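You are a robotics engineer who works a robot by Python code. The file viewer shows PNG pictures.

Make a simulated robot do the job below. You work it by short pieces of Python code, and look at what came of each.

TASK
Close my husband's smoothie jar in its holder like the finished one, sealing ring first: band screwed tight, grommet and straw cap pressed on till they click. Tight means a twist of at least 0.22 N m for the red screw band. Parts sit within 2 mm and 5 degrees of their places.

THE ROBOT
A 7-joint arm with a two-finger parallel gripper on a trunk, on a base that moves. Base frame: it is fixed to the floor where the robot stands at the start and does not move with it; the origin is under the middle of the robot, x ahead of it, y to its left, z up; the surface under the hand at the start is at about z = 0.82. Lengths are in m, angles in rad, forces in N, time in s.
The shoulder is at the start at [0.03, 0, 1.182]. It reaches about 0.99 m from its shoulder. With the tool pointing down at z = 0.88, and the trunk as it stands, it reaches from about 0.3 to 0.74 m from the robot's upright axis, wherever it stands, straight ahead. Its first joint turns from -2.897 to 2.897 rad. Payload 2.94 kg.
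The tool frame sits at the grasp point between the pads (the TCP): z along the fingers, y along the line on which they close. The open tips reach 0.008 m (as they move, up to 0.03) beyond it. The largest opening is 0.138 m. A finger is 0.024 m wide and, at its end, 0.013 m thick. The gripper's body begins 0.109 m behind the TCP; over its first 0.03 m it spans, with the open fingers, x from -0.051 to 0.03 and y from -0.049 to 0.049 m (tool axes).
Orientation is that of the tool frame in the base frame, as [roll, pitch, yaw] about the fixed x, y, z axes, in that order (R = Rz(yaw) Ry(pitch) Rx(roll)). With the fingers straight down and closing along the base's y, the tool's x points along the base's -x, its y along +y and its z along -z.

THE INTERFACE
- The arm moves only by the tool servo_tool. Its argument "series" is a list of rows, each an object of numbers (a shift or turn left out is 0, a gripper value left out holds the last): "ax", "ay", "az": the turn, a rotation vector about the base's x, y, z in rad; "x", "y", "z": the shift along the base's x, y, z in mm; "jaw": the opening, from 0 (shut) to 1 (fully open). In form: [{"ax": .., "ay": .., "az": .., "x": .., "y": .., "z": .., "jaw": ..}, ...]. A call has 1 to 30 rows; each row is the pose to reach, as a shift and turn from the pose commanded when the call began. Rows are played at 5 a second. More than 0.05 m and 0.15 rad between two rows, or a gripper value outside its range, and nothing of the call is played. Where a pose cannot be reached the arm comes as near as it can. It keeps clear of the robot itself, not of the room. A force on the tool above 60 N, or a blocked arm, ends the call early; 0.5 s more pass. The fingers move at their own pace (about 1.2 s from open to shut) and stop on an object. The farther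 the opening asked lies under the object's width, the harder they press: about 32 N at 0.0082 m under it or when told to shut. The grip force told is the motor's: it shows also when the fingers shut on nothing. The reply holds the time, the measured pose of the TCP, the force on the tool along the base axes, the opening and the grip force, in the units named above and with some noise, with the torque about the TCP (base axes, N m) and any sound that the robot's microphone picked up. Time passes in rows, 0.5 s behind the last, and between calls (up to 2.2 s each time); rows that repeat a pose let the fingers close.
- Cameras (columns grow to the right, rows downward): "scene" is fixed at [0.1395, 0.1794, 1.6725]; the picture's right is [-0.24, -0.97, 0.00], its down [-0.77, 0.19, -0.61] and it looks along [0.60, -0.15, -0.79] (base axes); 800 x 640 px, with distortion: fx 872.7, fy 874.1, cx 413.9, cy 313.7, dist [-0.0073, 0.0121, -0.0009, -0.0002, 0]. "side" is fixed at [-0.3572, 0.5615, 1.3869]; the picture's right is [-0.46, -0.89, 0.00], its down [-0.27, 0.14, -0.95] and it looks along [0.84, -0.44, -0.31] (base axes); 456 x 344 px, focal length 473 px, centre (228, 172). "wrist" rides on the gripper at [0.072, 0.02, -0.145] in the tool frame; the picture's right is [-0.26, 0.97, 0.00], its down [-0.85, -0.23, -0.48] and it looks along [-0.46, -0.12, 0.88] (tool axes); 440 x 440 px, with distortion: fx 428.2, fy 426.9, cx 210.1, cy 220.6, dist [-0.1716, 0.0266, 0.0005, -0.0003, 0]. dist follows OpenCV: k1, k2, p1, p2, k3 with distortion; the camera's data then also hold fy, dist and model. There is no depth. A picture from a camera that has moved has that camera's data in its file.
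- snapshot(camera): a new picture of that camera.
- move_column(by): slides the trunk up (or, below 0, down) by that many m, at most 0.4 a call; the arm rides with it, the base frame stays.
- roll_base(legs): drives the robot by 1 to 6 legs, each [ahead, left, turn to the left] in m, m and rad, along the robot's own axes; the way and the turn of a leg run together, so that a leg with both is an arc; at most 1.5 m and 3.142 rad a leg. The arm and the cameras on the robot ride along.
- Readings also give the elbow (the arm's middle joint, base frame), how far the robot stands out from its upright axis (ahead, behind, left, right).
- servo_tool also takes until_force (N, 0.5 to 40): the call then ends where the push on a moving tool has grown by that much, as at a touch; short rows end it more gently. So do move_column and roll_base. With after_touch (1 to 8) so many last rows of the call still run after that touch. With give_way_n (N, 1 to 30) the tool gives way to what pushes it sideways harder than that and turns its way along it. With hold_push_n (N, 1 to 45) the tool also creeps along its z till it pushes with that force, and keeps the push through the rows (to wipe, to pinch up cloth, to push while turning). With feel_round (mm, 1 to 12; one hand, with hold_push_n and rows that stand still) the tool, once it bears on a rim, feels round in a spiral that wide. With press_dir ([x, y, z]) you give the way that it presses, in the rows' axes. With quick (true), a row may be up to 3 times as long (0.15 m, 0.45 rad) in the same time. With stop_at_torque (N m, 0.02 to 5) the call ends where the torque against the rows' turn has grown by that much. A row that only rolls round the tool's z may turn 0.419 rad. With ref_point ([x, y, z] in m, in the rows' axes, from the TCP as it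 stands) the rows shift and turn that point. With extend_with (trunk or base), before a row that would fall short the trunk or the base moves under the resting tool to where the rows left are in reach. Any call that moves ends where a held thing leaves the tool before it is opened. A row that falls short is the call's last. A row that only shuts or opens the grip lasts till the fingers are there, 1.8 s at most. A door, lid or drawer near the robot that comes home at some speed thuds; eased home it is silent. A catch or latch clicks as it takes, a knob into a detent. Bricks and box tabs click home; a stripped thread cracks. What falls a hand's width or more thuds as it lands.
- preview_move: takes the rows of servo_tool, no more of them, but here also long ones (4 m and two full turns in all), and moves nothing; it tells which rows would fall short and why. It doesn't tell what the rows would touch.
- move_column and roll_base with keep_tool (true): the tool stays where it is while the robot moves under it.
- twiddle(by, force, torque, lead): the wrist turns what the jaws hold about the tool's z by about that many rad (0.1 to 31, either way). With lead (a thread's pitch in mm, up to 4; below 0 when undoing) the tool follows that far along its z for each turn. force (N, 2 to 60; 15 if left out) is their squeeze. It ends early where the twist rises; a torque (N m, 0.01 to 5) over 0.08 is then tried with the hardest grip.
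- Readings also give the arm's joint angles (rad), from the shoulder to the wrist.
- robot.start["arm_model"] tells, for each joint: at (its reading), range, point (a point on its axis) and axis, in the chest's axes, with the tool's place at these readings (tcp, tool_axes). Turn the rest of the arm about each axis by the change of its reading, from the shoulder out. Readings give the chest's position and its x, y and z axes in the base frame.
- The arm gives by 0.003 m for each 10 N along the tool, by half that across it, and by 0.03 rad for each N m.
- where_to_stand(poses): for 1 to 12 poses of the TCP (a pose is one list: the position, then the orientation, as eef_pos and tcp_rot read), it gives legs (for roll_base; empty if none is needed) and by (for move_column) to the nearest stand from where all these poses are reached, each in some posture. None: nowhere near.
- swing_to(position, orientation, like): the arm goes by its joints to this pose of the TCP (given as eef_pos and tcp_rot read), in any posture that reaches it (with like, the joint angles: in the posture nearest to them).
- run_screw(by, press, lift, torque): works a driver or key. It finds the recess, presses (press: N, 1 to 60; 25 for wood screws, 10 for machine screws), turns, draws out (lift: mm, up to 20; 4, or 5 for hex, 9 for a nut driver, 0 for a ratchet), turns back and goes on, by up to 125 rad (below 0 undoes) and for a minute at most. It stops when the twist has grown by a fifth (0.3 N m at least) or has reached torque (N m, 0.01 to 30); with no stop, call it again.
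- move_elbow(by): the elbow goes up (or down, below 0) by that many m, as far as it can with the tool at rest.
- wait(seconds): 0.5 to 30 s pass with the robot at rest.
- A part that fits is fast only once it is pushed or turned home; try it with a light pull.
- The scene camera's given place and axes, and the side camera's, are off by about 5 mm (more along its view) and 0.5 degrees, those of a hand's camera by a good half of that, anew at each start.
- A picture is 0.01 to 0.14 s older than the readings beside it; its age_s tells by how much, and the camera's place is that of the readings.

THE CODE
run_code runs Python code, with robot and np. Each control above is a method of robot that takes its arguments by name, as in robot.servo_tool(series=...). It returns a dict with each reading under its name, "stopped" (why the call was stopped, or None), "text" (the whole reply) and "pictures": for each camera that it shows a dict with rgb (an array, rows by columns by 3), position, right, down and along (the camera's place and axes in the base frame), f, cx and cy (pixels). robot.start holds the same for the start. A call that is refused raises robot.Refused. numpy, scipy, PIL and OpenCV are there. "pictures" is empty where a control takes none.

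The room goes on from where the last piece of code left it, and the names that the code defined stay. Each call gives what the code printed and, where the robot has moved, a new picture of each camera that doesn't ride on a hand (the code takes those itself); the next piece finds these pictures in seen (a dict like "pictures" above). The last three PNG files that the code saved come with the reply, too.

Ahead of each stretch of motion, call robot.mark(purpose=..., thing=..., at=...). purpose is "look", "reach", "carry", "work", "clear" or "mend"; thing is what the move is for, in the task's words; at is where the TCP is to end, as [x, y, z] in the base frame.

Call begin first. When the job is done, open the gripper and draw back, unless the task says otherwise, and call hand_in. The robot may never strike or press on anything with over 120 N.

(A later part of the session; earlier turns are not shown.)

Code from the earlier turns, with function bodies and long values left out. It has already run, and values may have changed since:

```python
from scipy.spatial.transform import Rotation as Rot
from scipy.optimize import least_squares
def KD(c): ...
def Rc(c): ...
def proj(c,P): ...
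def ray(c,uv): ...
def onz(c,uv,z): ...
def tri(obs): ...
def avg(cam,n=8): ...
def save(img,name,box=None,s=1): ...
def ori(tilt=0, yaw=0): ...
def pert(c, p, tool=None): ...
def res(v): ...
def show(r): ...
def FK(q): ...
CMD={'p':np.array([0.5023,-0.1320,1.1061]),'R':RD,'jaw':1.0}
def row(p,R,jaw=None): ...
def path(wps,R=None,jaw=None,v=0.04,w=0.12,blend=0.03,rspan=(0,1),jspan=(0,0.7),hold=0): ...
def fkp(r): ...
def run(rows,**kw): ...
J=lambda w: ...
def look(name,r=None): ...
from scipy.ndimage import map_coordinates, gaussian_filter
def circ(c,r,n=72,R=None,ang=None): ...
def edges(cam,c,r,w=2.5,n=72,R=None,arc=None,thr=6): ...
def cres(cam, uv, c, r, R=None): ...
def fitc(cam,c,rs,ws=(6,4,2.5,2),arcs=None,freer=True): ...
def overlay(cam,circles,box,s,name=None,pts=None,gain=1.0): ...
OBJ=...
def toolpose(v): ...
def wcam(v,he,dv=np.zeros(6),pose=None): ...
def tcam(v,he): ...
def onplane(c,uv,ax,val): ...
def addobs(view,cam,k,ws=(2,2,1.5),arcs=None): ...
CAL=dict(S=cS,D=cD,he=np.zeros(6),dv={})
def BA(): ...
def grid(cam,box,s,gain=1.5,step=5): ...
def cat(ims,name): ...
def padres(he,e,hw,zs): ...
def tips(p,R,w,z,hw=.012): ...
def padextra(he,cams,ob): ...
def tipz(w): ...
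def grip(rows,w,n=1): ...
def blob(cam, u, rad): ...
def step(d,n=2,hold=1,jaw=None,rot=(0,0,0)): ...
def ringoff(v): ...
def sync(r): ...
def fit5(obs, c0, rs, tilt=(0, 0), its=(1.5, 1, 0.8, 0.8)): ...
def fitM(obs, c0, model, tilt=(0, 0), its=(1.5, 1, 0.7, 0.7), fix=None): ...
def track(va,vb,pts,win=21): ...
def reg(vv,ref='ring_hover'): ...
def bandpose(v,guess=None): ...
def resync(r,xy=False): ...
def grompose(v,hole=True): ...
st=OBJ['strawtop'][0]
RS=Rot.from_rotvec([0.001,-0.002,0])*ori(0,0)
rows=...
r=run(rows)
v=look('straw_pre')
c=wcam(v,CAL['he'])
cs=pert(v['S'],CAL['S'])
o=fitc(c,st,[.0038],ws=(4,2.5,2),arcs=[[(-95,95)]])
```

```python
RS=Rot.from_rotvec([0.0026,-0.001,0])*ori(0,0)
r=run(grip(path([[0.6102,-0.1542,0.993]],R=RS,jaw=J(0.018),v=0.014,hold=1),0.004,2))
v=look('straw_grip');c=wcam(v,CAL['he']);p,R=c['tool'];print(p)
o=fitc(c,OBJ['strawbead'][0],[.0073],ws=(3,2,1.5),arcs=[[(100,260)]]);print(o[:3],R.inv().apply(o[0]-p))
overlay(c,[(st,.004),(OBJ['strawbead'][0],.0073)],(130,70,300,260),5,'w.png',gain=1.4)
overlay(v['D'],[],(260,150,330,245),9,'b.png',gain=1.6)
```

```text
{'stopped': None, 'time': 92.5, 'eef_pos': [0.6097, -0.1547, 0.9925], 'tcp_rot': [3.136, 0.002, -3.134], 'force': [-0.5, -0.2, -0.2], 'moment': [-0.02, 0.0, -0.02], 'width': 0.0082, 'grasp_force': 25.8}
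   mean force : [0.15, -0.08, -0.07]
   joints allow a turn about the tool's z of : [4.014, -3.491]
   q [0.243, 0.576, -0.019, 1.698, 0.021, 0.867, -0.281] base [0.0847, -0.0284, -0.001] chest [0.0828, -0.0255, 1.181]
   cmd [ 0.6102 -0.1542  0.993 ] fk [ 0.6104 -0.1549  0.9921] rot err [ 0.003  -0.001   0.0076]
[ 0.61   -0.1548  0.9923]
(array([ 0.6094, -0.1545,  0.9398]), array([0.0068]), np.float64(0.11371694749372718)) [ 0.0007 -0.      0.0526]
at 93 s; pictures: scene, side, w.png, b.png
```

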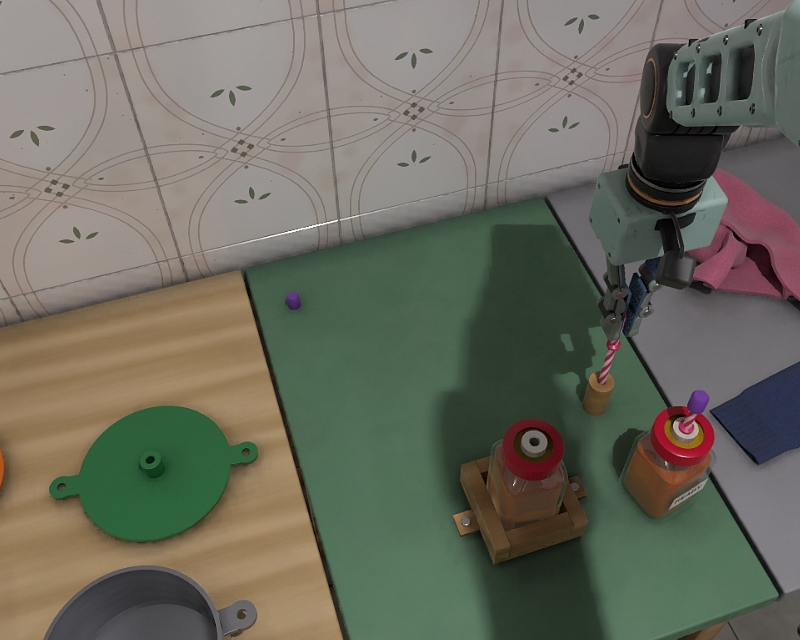

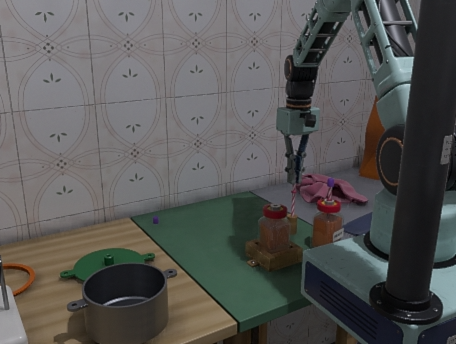

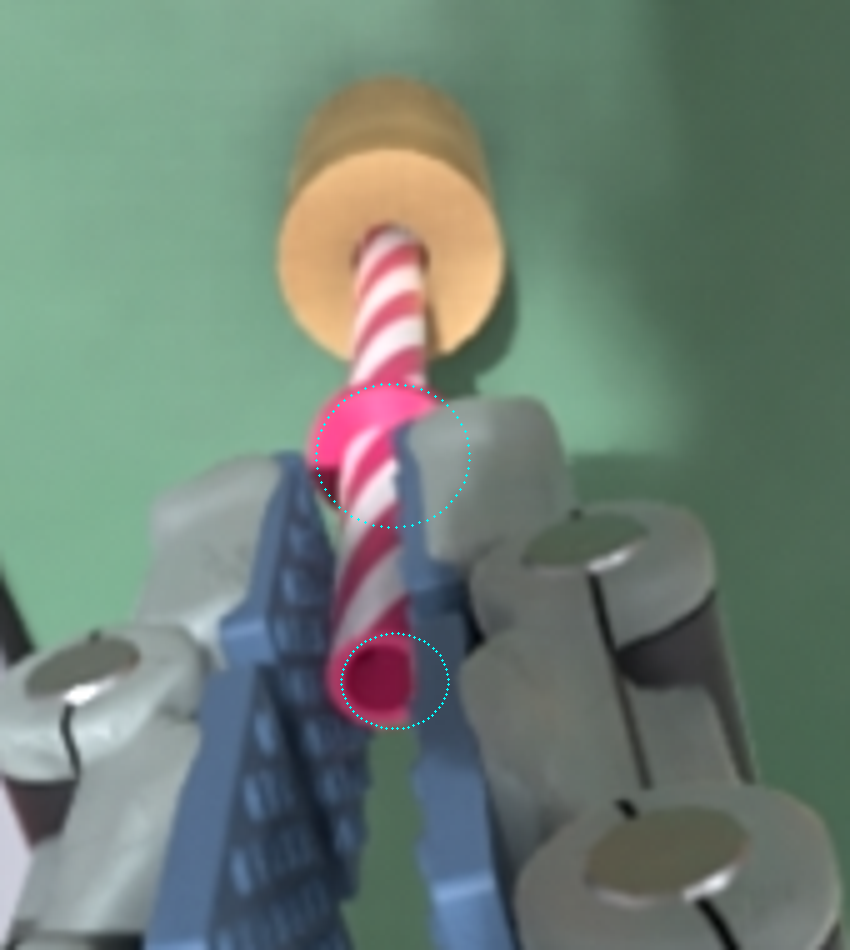

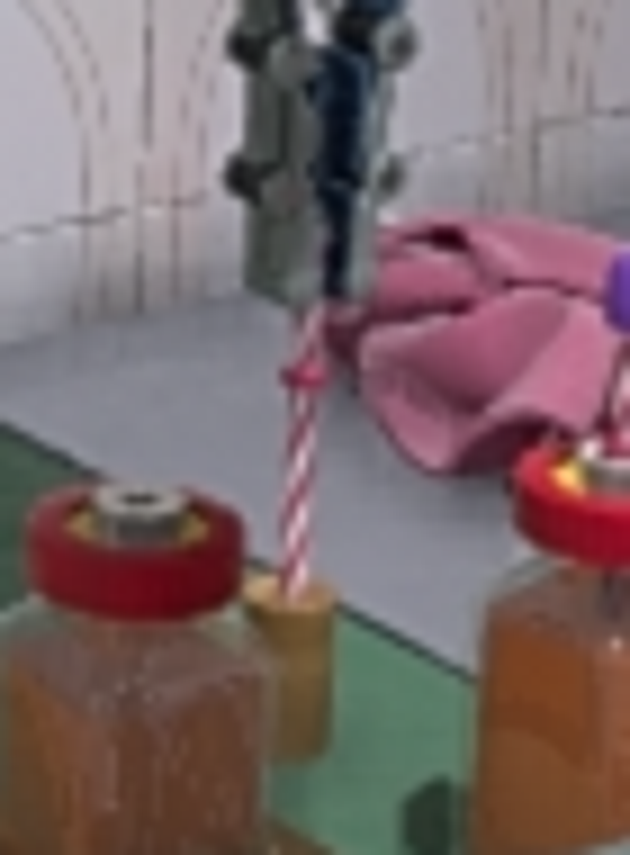

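```python
GC=np.array([0.5117,-0.0304,0.960])
robot.mark(purpose='carry',thing='straw',at=[0.512,-0.0304,1.015])
p0=CMD['p'].copy()
zs=[2,6,12,19,27,36,46,58,74,94]
rows=[dict(z=float(z)) for z in zs]
A=p0+[0,0,0.094];E_=np.array([0.5122,-0.0304,1.143]);B=p0+[0,0,0.19];Cc=E_+[0.01,-0.012,0.045]
for t in(0.09,0.2,0.33,0.47,0.6,0.72,0.82,0.9,0.96,1.0,1.0,1.0):
    rows.append(row((1-t)**3*A+3*t*(1-t)**2*B+3*t*t*(1-t)*Cc+t**3*E_,CMD['R']))
print(np.round([[q.get(k,0) for k in 'xyz'] for q in rows[9:]]))
tx=robot.preview_move(series=rows)['text'];print(tx);assert tx.startswith('every')
r=run(rows)
v=look('straw_hover');c=wcam(v,CAL['he']);p,R=c['tool'];print(p);cs=pert(v['S'],CAL['S']);cd=pert(v['D'],CAL['D'])
grid(c,(170,70,250,180),10,1.3).save('w.png')
grid(cs,(505,370,585,470),10,1.4).save('a.png')
grid(cd,(255,135,300,225),11,1.6).save('b.png')
```

```text
[[  0.   0.  94.]
 [ -2.   3. 118.]
 [ -9.  12. 141.]
 [-23.  29. 161.]
 [-41.  52. 173.]
 [-59.  75. 177.]
 [-75.  95. 175.]
 [-86. 109. 169.]
 [-93. 117. 162.]
 [-96. 122. 155.]
 [-98. 124. 150.]
 [-98. 124. 150.]
 [-98. 124. 150.]]
every row is in reach
{'stopped': None, 'time': 97.0, 'eef_pos': [0.5128, -0.0295, 1.1426], 'tcp_rot': [3.137, -0.002, -3.134], 'force': [0.1, -0.7, -0.4], 'moment': [-0.01, -0.02, -0.01], 'width': 0.0082, 'grasp_force': 25.7}
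   mean force : [0.17, -0.2, -0.29]
   joints allow a turn about the tool's z of : [2.967, -2.967]
   q [0.07, 0.099, 0.058, 1.922, -0.002, 1.122, -0.019] base [0.0847, -0.0284, -0.001] chest [0.0828, -0.0255, 1.181]
   cmd [ 0.5122 -0.0304  1.143 ] fk [ 0.5121 -0.0307  1.1425] rot err [0.002  0.003  0.0076]
[ 0.5124 -0.0301  1.1425]
at 97 s; pictures: scene, side, w.png, a.png, b.png
```

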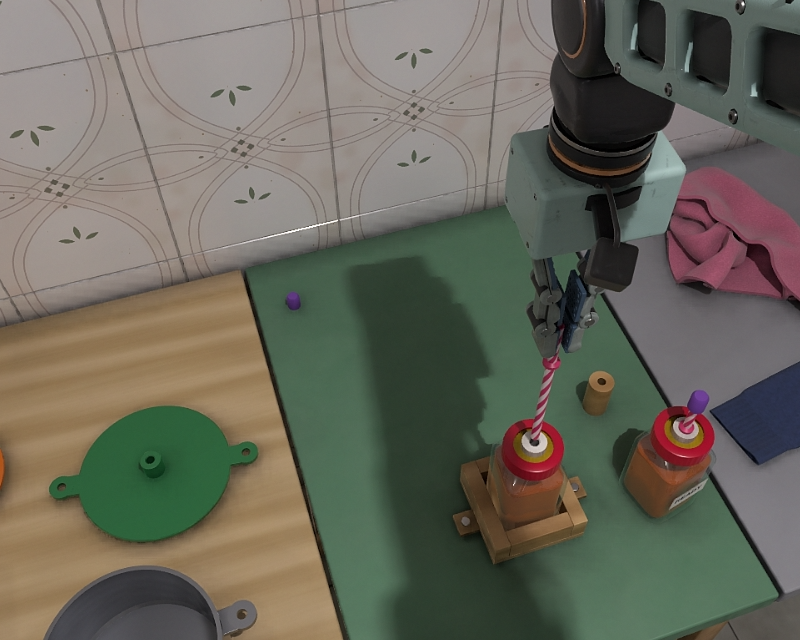

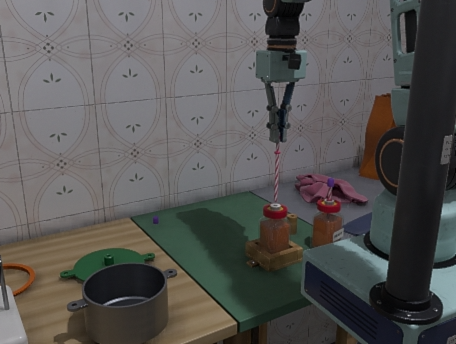

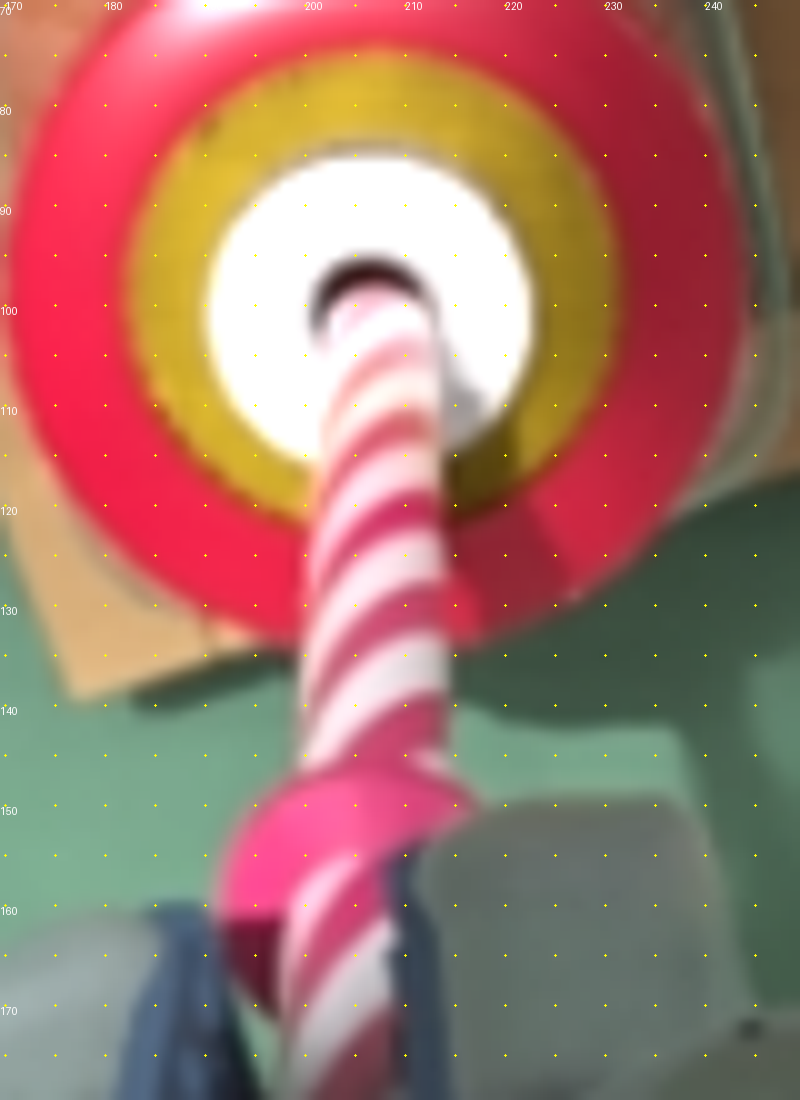

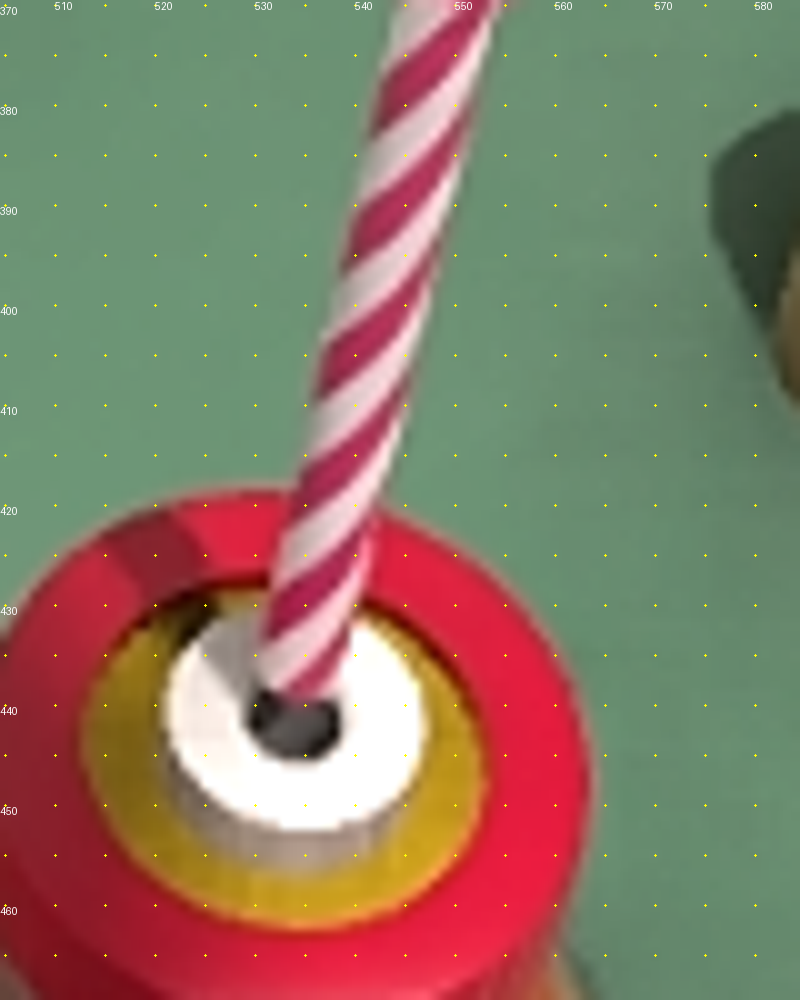

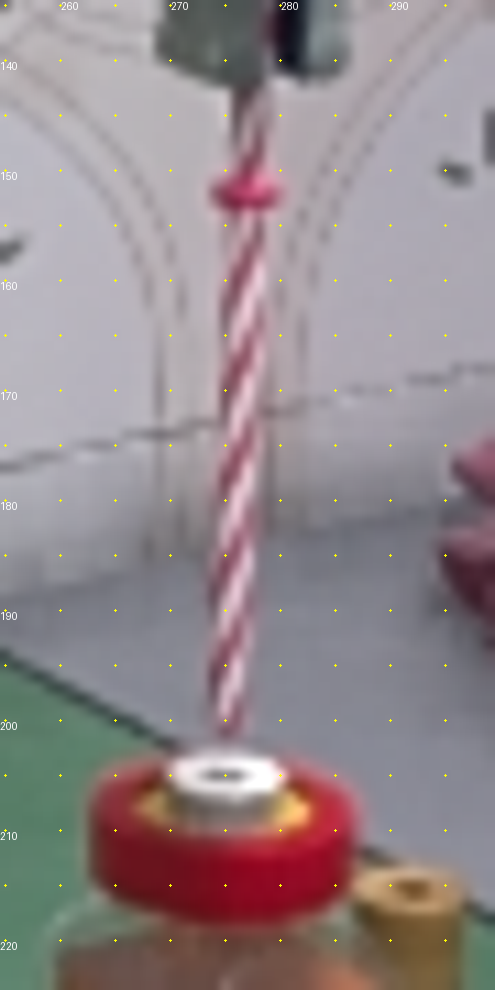

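```python
def strawoff(v,zg):
    c=wcam(v,CAL['he']);p,R=c['tool'];cs=pert(v['S'],CAL['S'])
    gw=fitc(c,GC,[.0122],ws=(3,2,1.5),arcs=[[(45,130),(230,315)]]);print('grom W',gw[:3])
    for z in(zg-.001,zg,zg+.001):
        a=fitc(c,[gw[0][0],gw[0][1],z],[.004],ws=(1.2,1,.8),arcs=[[(110,250)]],freer=False);b=fitc(cs,[GC[0],GC[1],z],[.004],ws=(1.2,1,.8),arcs=[[(110,250)]],freer=False)
        print(z,'W',(a[0]-gw[0])*1000,round(a[2],2),'S',(b[0]-GC)*1000,round(b[2],2))
    return c,cs,gw[0]
c,cs,gw=strawoff(v,0.971)
du=[(c,np.array([0.9,1.7])),(cs,np.array([0.9,-5.5])),(cd,np.array([0,-3.9]))]
s_=least_squares(lambda d:np.concatenate([proj(k,GC+d)[0]-proj(k,GC)[0]-u for k,u in du]),[0,0,.01],x_scale=1e-3);print(s_.x*1000,s_.fun)
zb=p[2]-0.0526
print('bead S',(fitc(cs,[.512,-.0304,zb],[.0071],ws=(2,1.5),arcs=[[(50,130),(230,310)]])[0]-GC)*1000,'bead W',(fitc(c,[.512,-.0304,zb],[.0071],ws=(2,1.5),arcs=[[(90,230)]],freer=False)[0]-gw)*1000)
print('side bead',proj(cd,[GC[0],GC[1],zb]),'hole',proj(cd,GC))
```

```text
grom W (array([ 0.5123, -0.0303,  0.96  ]), array([0.0121]), np.float64(0.004279638022782037))
0.97 W [-0.354  0.538 10.   ] 0.09 S [ 0.1974  0.2345 10.    ] 0.1
0.971 W [-0.5559  0.5923 11.    ] 0.1 S [-0.311   0.5326 11.    ] 0.1
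0.972 W [-0.7558  0.6368 12.    ] 0.07 S [-0.8131  0.8511 12.    ] 0.12
[-0.8776  0.8716 11.3698] [-0.0978  0.197  -0.1556  0.3501  0.0463 -0.3802]
bead S [ -0.0562   0.0624 129.9296] bead W [ -0.3442   0.518  129.9296]
side bead [[277.0128 152.218 ]] hole [[275.2475 205.0217]]
at 97 s; pictures: none, as the robot has not moved
```

```python
r=run(step([0.5,-0.5,-9.0],n=3,hold=1))
v=look('straw_hover2');c,cs,gw=strawoff(v,0.9625)
cat([grid(c,(180,80,235,135),10,1.1),grid(cs,(510,415,560,465),11,1.2)],'w.png')
```

```text
{'stopped': None, 'time': 98.0, 'eef_pos': [0.5123, -0.0309, 1.1345], 'tcp_rot': [3.137, -0.002, -3.134], 'force': [-0.3, 0.0, 0.5], 'moment': [0.04, 0.02, -0.05], 'width': 0.0082, 'grasp_force': 25.9}
   joints allow a turn about the tool's z of : [2.967, -2.967]
   q [0.07, 0.112, 0.058, 1.936, -0.002, 1.096, -0.021] base [0.0847, -0.0284, -0.001] chest [0.0829, -0.0256, 1.181]
   cmd [ 0.5127 -0.0309  1.134 ] fk [ 0.5131 -0.0308  1.1327] rot err [0.002  0.003  0.0076]
grom W (array([ 0.5118, -0.0306,  0.96  ]), array([0.0121]), np.float64(0.08465261259324745))
0.9615 W [0.4676 0.2008 1.5   ] 0.09 S [-1.3338  0.7738  1.5   ] 0.12
0.9625 W [0.2666 0.2621 2.5   ] 0.09 S [-1.855   0.5516  2.5   ] 0.05
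0.9635 W [0.0591 0.3106 3.5   ] 0.09 S [-0.1996  0.5267  3.5   ] 0.02
at 98 s; pictures: scene, side, w.png
```

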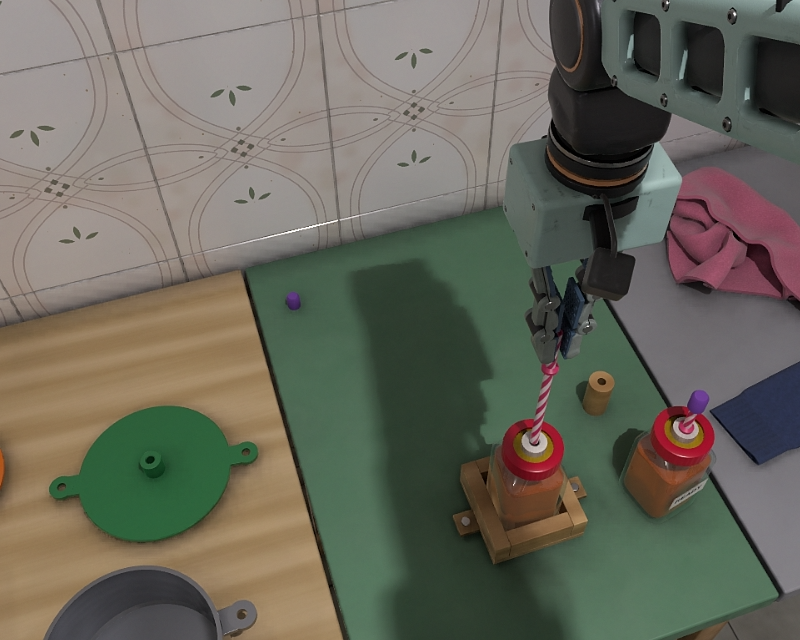

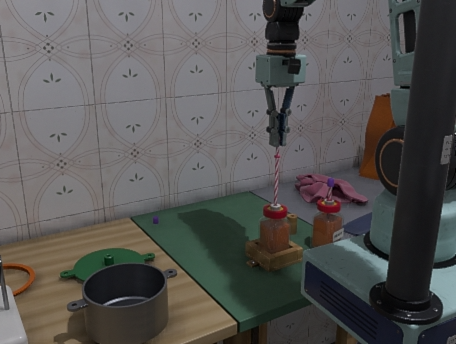

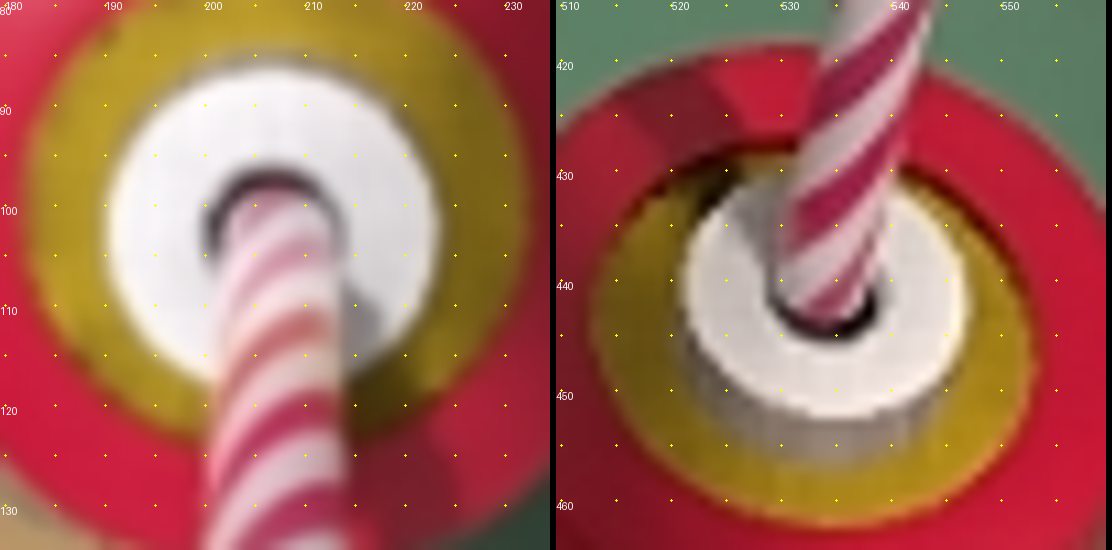

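```python
rows=[dict(x=-0.15,y=-0.25,z=-z) for z in(0.7,1.5,2.4,3.4,4.6,6.2,8.5,12,17,25,40,55,70,85,100,108,112,115,117,118.5,120,121.5,123)]
r=run(rows,until_force=3)
if r['stopped']: CMD['p'][2]=(fkp(r)[0][2]+r['eef_pos'][2])/2
v=look('straw_in');c=wcam(v,CAL['he']);p,R=c['tool'];print(p);cs=pert(v['S'],CAL['S']);cd=pert(v['D'],CAL['D'])
overlay(c,[],(130,70,300,260),5,'w.png',gain=1.3)
overlay(cs,[],(490,380,730,500),5,'a.png',gain=1.4)
overlay(v['D'],[],(250,150,350,245),10,'b.png',gain=1.6)
```

```text
{'stopped': "stopped in row 23: the force on the tool changed by as much as was asked; the commanded pose now lies on the row's line, as far along as the tool got", 'time': 105.3, 'eef_pos': [0.5127, -0.0308, 1.0141], 'tcp_rot': [3.137, -0.002, -3.134], 'force': [0.4, 0.5, 0.6], 'moment': [-0.01, 0.01, 0.01], 'width': 0.0082, 'grasp_force': 25.3}
   joints allow a turn about the tool's z of : [4.014, -4.014]
   stopped in row 23 : the force on the tool changed by as much as was asked; the commanded pose now lies on the row's line, as far along as the tool got
   q [0.065, 0.288, 0.052, 2.098, -0.014, 0.759, -0.012] base [0.0847, -0.0284, -0.001] chest [0.0828, -0.0255, 1.181]
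   cmd [ 0.5125 -0.0311  1.011 ] fk [ 0.5119 -0.0317  1.0133] rot err [0.002  0.003  0.0076]
[ 0.5123 -0.0313  1.0137]
at 105 s; pictures: scene, side, w.png, a.png, b.png
```

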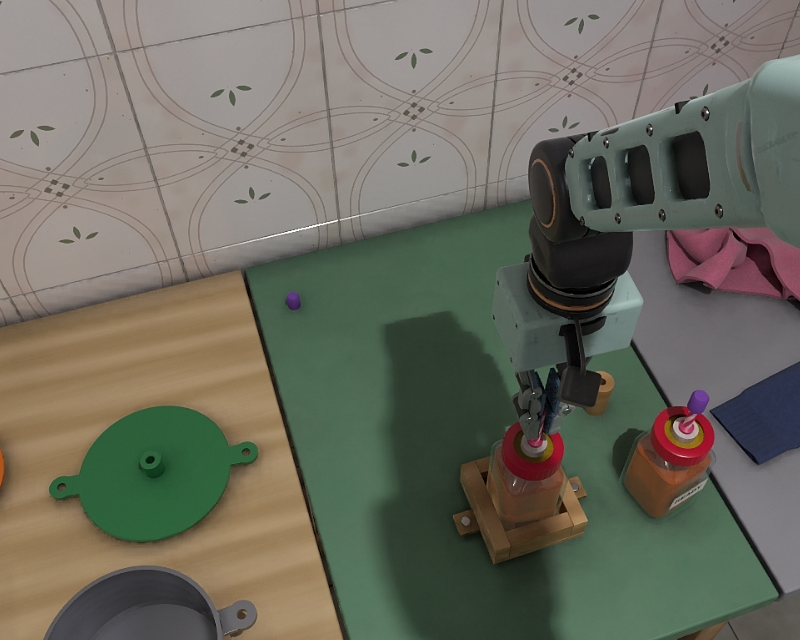

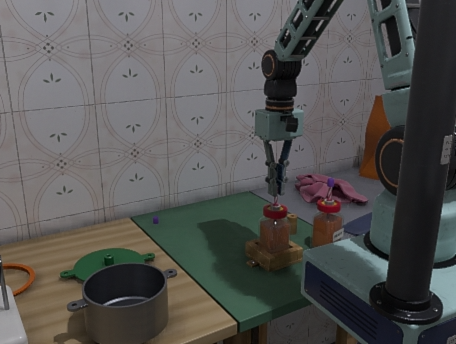

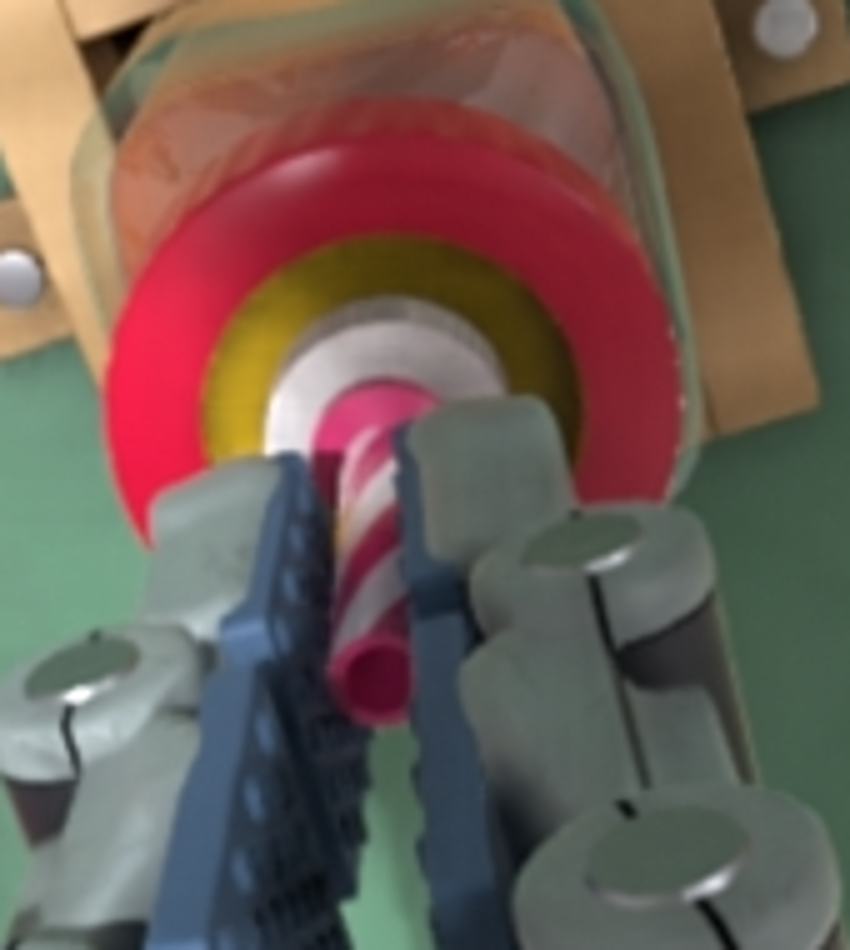

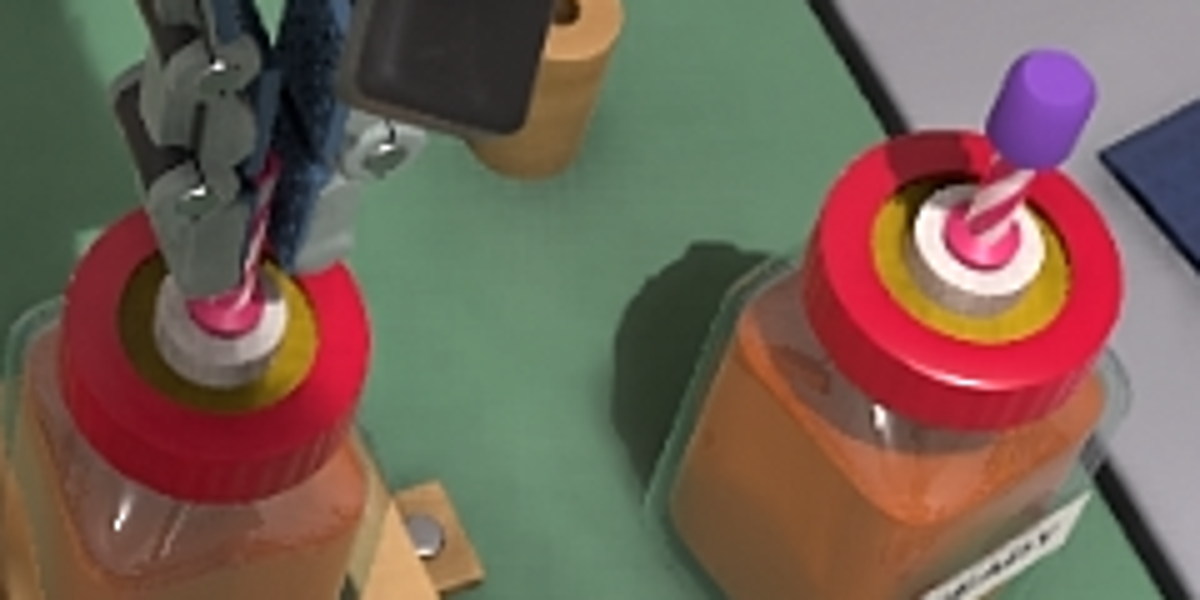

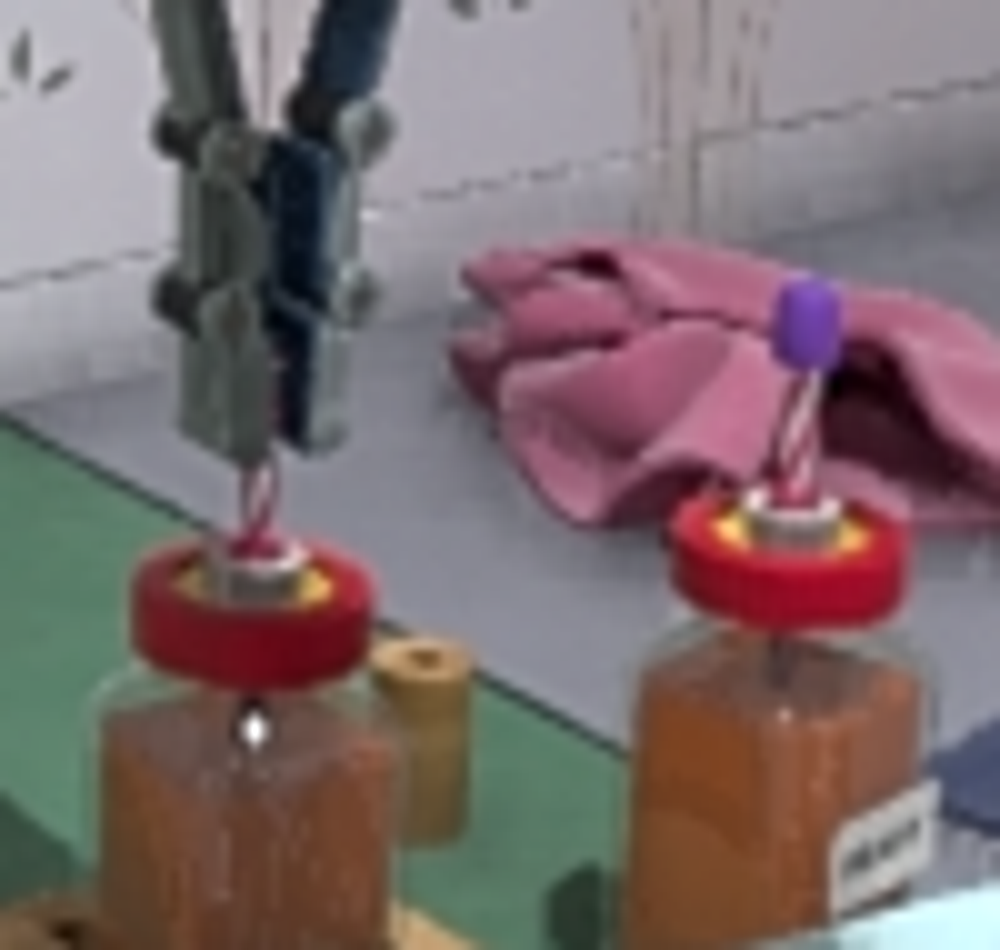

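```python
C=CAL['cams'];cc,e=tri([(C['S'],(293,300.5)),(C['D'],(155.3,219.5))]);print(cc,e)
RC=ori(10,13)
gC=np.array([cc[0],cc[1],0.8325])-RC.apply([0,0,0.0215])
robot.mark(purpose='clear',thing='straw',at=[0.5125,-0.031,1.06])
r=run([dict(x=-0.4,y=0.4,jaw=J(0.03))])
v=look('straw_rel')
robot.mark(purpose='reach',thing='straw cap',at=[float(x) for x in gC])
rows=path([CMD['p']+[0,0,0.065],[0.63,0.025,1.06],gC+[-0.014,-0.003,0.08],gC+[-0.003,0,0.028]],R=RC,jaw=J(0.036),blend=0.04,rspan=(0.15,0.8),jspan=(0.3,0.31),hold=2)
tx=robot.preview_move(series=rows)['text'];print(tx,robot.preview_move(series=[row(gC,RC)])['text']);assert tx.startswith('every')
r=run(rows)
v=look('cap_pre');c=wcam(v,CAL['he']);print(c['tool'][0]);cs=pert(v['S'],CAL['S'])
overlay(c,[([cc[0],cc[1],.8206],.008),([cc[0],cc[1],.8406],.006)],(170,120,250,210),11,'w.png',gain=2)
overlay(cs,[],(490,380,730,500),5,'a.png',gain=1.4)
overlay(v['D'],[],(250,150,350,245),10,'b.png',gain=1.6)
```

```text
[0.8419 0.1558 0.8318] [array([-0.3, -0.1]), array([0.1, 0. ])]
{'stopped': None, 'time': 105.8, 'eef_pos': [0.5114, -0.0303, 1.0147], 'tcp_rot': [3.137, -0.002, -3.134], 'force': [-0.9, 0.3, -1.4], 'moment': [-0.01, 0.02, 0.01], 'width': 0.0301, 'grasp_force': 0.0}
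   joints allow a turn about the tool's z of : [4.014, -4.014]
   q [0.063, 0.284, 0.052, 2.101, -0.014, 0.757, -0.01] base [0.0847, -0.0284, -0.001] chest [0.0828, -0.0255, 1.181]
   cmd [ 0.5121 -0.0307  1.0137] fk [ 0.5116 -0.031   1.0141] rot err [0.002  0.003  0.0076]
every row is in reach every row is in reach
{'stopped': None, 'time': 109.9, 'eef_pos': [0.8355, 0.1555, 0.8842], 'tcp_rot': [-3.14, 0.172, -2.909], 'force': [0.1, 0.7, 0.8], 'moment': [0.0, -0.02, -0.02], 'width': 0.0359, 'grasp_force': 0.2}
   mean force : [-0.01, 0.2, 0.03]
   joints allow a turn about the tool's z of : [3.142, -3.142]
   q [-0.218, 1.332, 0.099, 0.576, -0.112, 1.066, 0.049] base [0.0847, -0.0284, -0.001] chest [0.0828, -0.0255, 1.181]
   cmd [0.8353 0.1549 0.8817] fk [0.8364 0.1547 0.8824] rot err [-0.0021  0.0021  0.0054]
[0.8359 0.1551 0.8833]
at 110 s; pictures: scene, side, w.png, a.png, b.png
```

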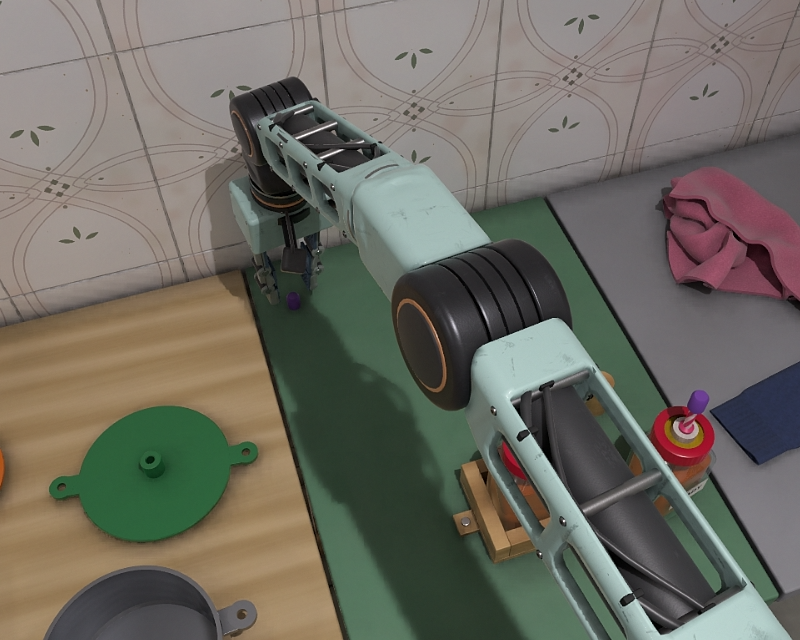

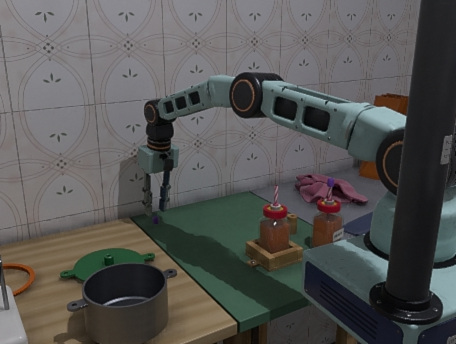

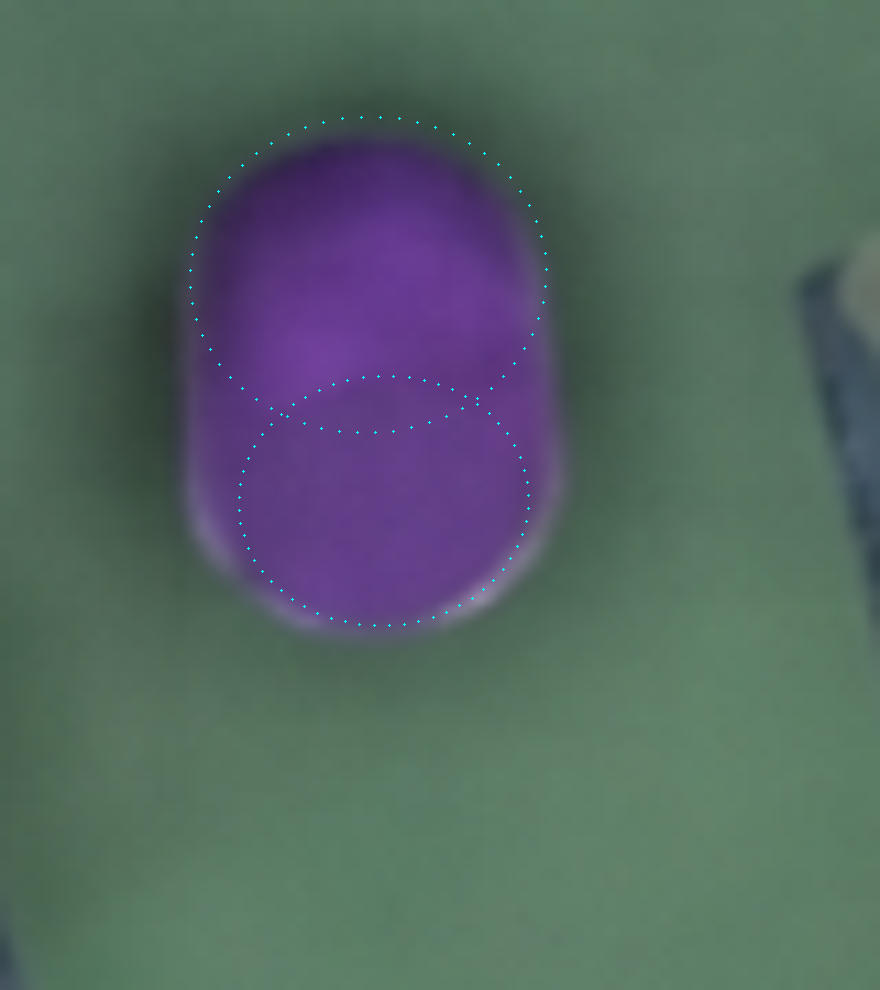

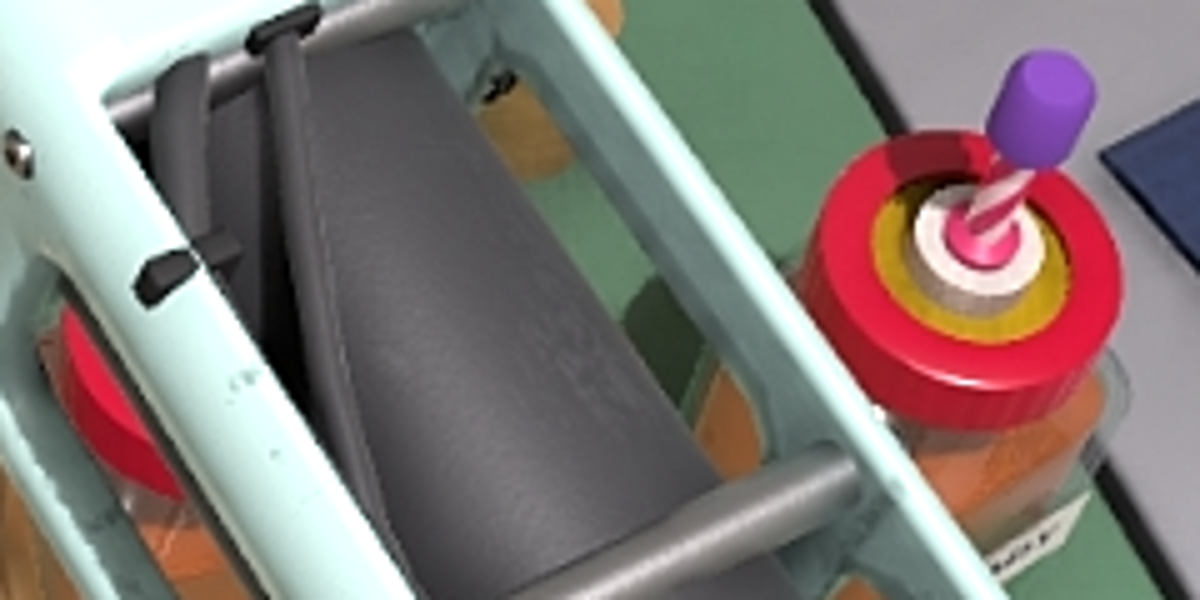

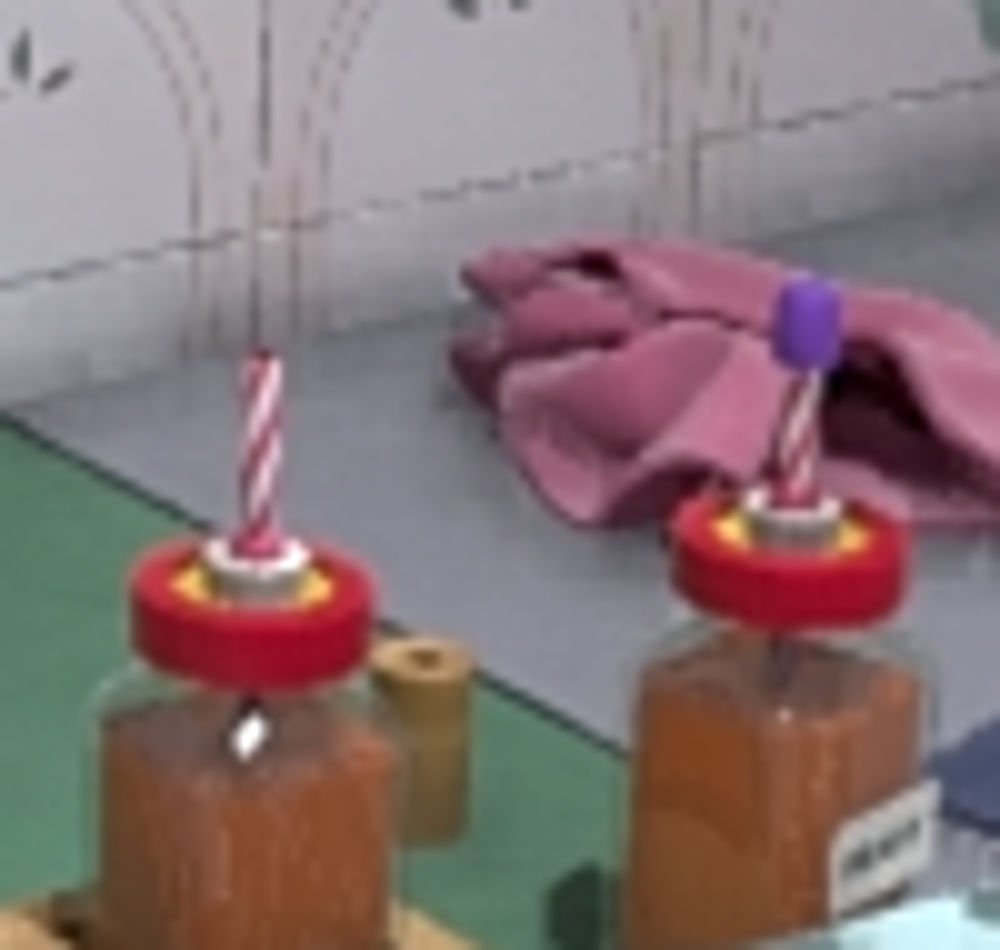

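```python
from scipy.spatial import ConvexHull
def capedge(cam,u0,rad,excl=None):
    im=cam['rgb']; g=((im[...,0]+im[...,2])/2-im[...,1])/(im.mean(2)+8)-0.8*np.clip(im[...,0]-im[...,2],0,None)/(im.mean(2)+8)
    out=[];ss=np.arange(0,rad,0.1)
    for a in np.linspace(0,2*np.pi,90,endpoint=False):
        d=np.array([np.cos(a),np.sin(a)]);q=u0+ss[:,None]*d;pr=map_coordinates(g,[q[:,1],q[:,0]],order=1)
        i=np.argmax(pr<0.45*pr[:20].mean())
        if i<25 or i>len(ss)-26: continue
        col=np.array([map_coordinates(im[...,k],[q[i-24:i+25,1],q[i-24:i+25,0]],order=1) for k in range(3)])
        gg=np.linalg.norm(col[:,14:]-col[:,:-14],axis=0); out.append(q[i-24+7+gg.argmax()])
    return np.array(out)
def capsil(cam,b,R,sh):
    r0,h,rt,hc=sh; R=R or Rot.identity()
    P=np.vstack([circ(b,r0,90,R),circ(b+R.apply([0,0,h-hc]),r0,90,R),circ(b+R.apply([0,0,h]),rt,90,R)]); return ConvexHull(proj(cam,P))
def capres(cam,E,b,R,sh):
    eq=capsil(cam,np.array(b),R,sh).equations; return (E@eq[:,:2].T+eq[:,2]).max(1)
fb=OBJ['fband'][0]
EF=[(C[n],capedge(C[n],proj(C[n],fb+[0,0,.048])[0],26 if n!='D' else 10)) for n in('S','v0','v1','D')]
E0=capedge(c,np.array([203.5,155.]),32);ES=capedge(C['S'],np.array([293,300.5]),14)
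def f(x):
    sh=x[5:9]
    return np.concatenate([capres(k,e,x[:3],None,sh) for k,e in EF if len(e)]+[capres(c,E0,[x[3],x[4],.8209],None,sh),capres(C['S'],ES,[x[9],x[10],.8209],None,sh),[(x[8]-.002)*500]])
s_=least_squares(f,np.r_[fb+[0,0,.039],.8425,.1557,.008,.02,.006,.002,.842,.1557],x_scale=1e-3,loss='cauchy',f_scale=.3);print(s_.x,np.median(abs(s_.fun)),s_.x[:3]-fb)
SH=s_.x[5:9];cb=np.array([s_.x[3],s_.x[4],.8209]);p,R=c['tool'];print(R.inv().apply(cb-p))
def capov(cam,b,R,E,box,s,gain=1.6):
    R=R or Rot.identity(); return overlay(cam,[(b,SH[0],R),(b+R.apply([0,0,SH[1]]),SH[2],R)],box,s,pts=E,gain=gain)
cat([capov(c,cb,None,E0,(178,125,230,185),9),capov(C['v0'],s_.x[:3],None,EF[1][1],(115,232,160,282),10),capov(C['S'],s_.x[:3],None,EF[0][1],(680,382,720,422),12)],'w.png')
```

```text
[ 0.4938 -0.1782  0.9896  0.8428  0.1555  0.008   0.0169  0.0074  0.0014  0.8436  0.1552] 0.1912134089477604 [ 0.0002 -0.0003  0.0439]
[ 0.0039 -0.0012  0.0626]
at 110 s; pictures: w.png
```

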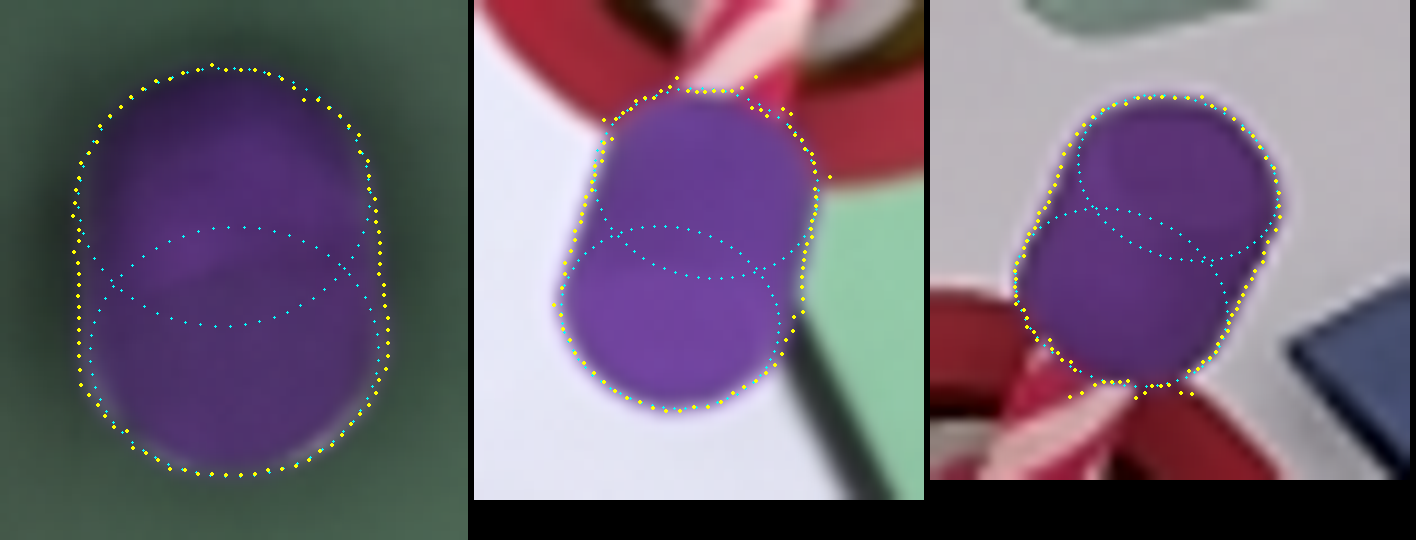

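```python
gC=np.array([0.8428,0.1553,0.8209+0.010])-RC.apply([0,0,0.0236])
r=run(grip(path([gC],jaw=J(0.026),v=0.012,hold=1),0.0115,2))
v=look('cap_grip');c=wcam(v,CAL['he']);p,R=c['tool'];print(p)
E1=capedge(c,proj(c,cb+[0,0,.009])[0],38)
def capfit(cam,E,b0,tilt=True,prior=None):
    RR=lambda x:Rot.from_rotvec([x[3],x[4],0])
    f=lambda x:np.r_[capres(cam,E,x[:3],RR(x),SH),(x[2]-b0[2])/1e-4*.05,x[3]*1,x[4]*5]
    s=least_squares(f,np.r_[b0,0,0],x_scale=[1e-3]*3+[.03]*2,loss='soft_l1',f_scale=.5)
    s=least_squares(f,s.x,x_scale=[1e-3]*3+[.03]*2,loss='cauchy',f_scale=.3);return s.x,RR(s.x),np.median(abs(s.fun))
x,Rx,m=capfit(c,E1,cb);print(x,m,R.inv().apply(x[:3]-p))
capov(c,x[:3],Rx,E1,(160,140,255,225),10,2).save('w.png')
```

```text
{'stopped': None, 'time': 111.9, 'eef_pos': [0.8393, 0.1546, 0.854], 'tcp_rot': [-3.141, 0.169, -2.908], 'force': [0.0, 0.1, 0.4], 'moment': [-0.01, 0.03, -0.02], 'width': 0.0162, 'grasp_force': 15.0}
   mean force : [0.1, 0.09, 0.07]
   joints allow a turn about the tool's z of : [3.142, -3.142]
   q [-0.22, 1.408, 0.098, 0.504, -0.112, 1.063, 0.042] base [0.0847, -0.0284, -0.001] chest [0.0828, -0.0255, 1.181]
   cmd [0.8388 0.1544 0.8541] fk [0.8388 0.1542 0.8535] rot err [-0.0018  0.0053  0.0066]
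[0.8391 0.1544 0.8538]
[0.8497 0.1549 0.8086 0.012  0.2476] 0.8000818595265287 [-0.0027 -0.0019  0.0462]
at 112 s; pictures: scene, side, w.png
```

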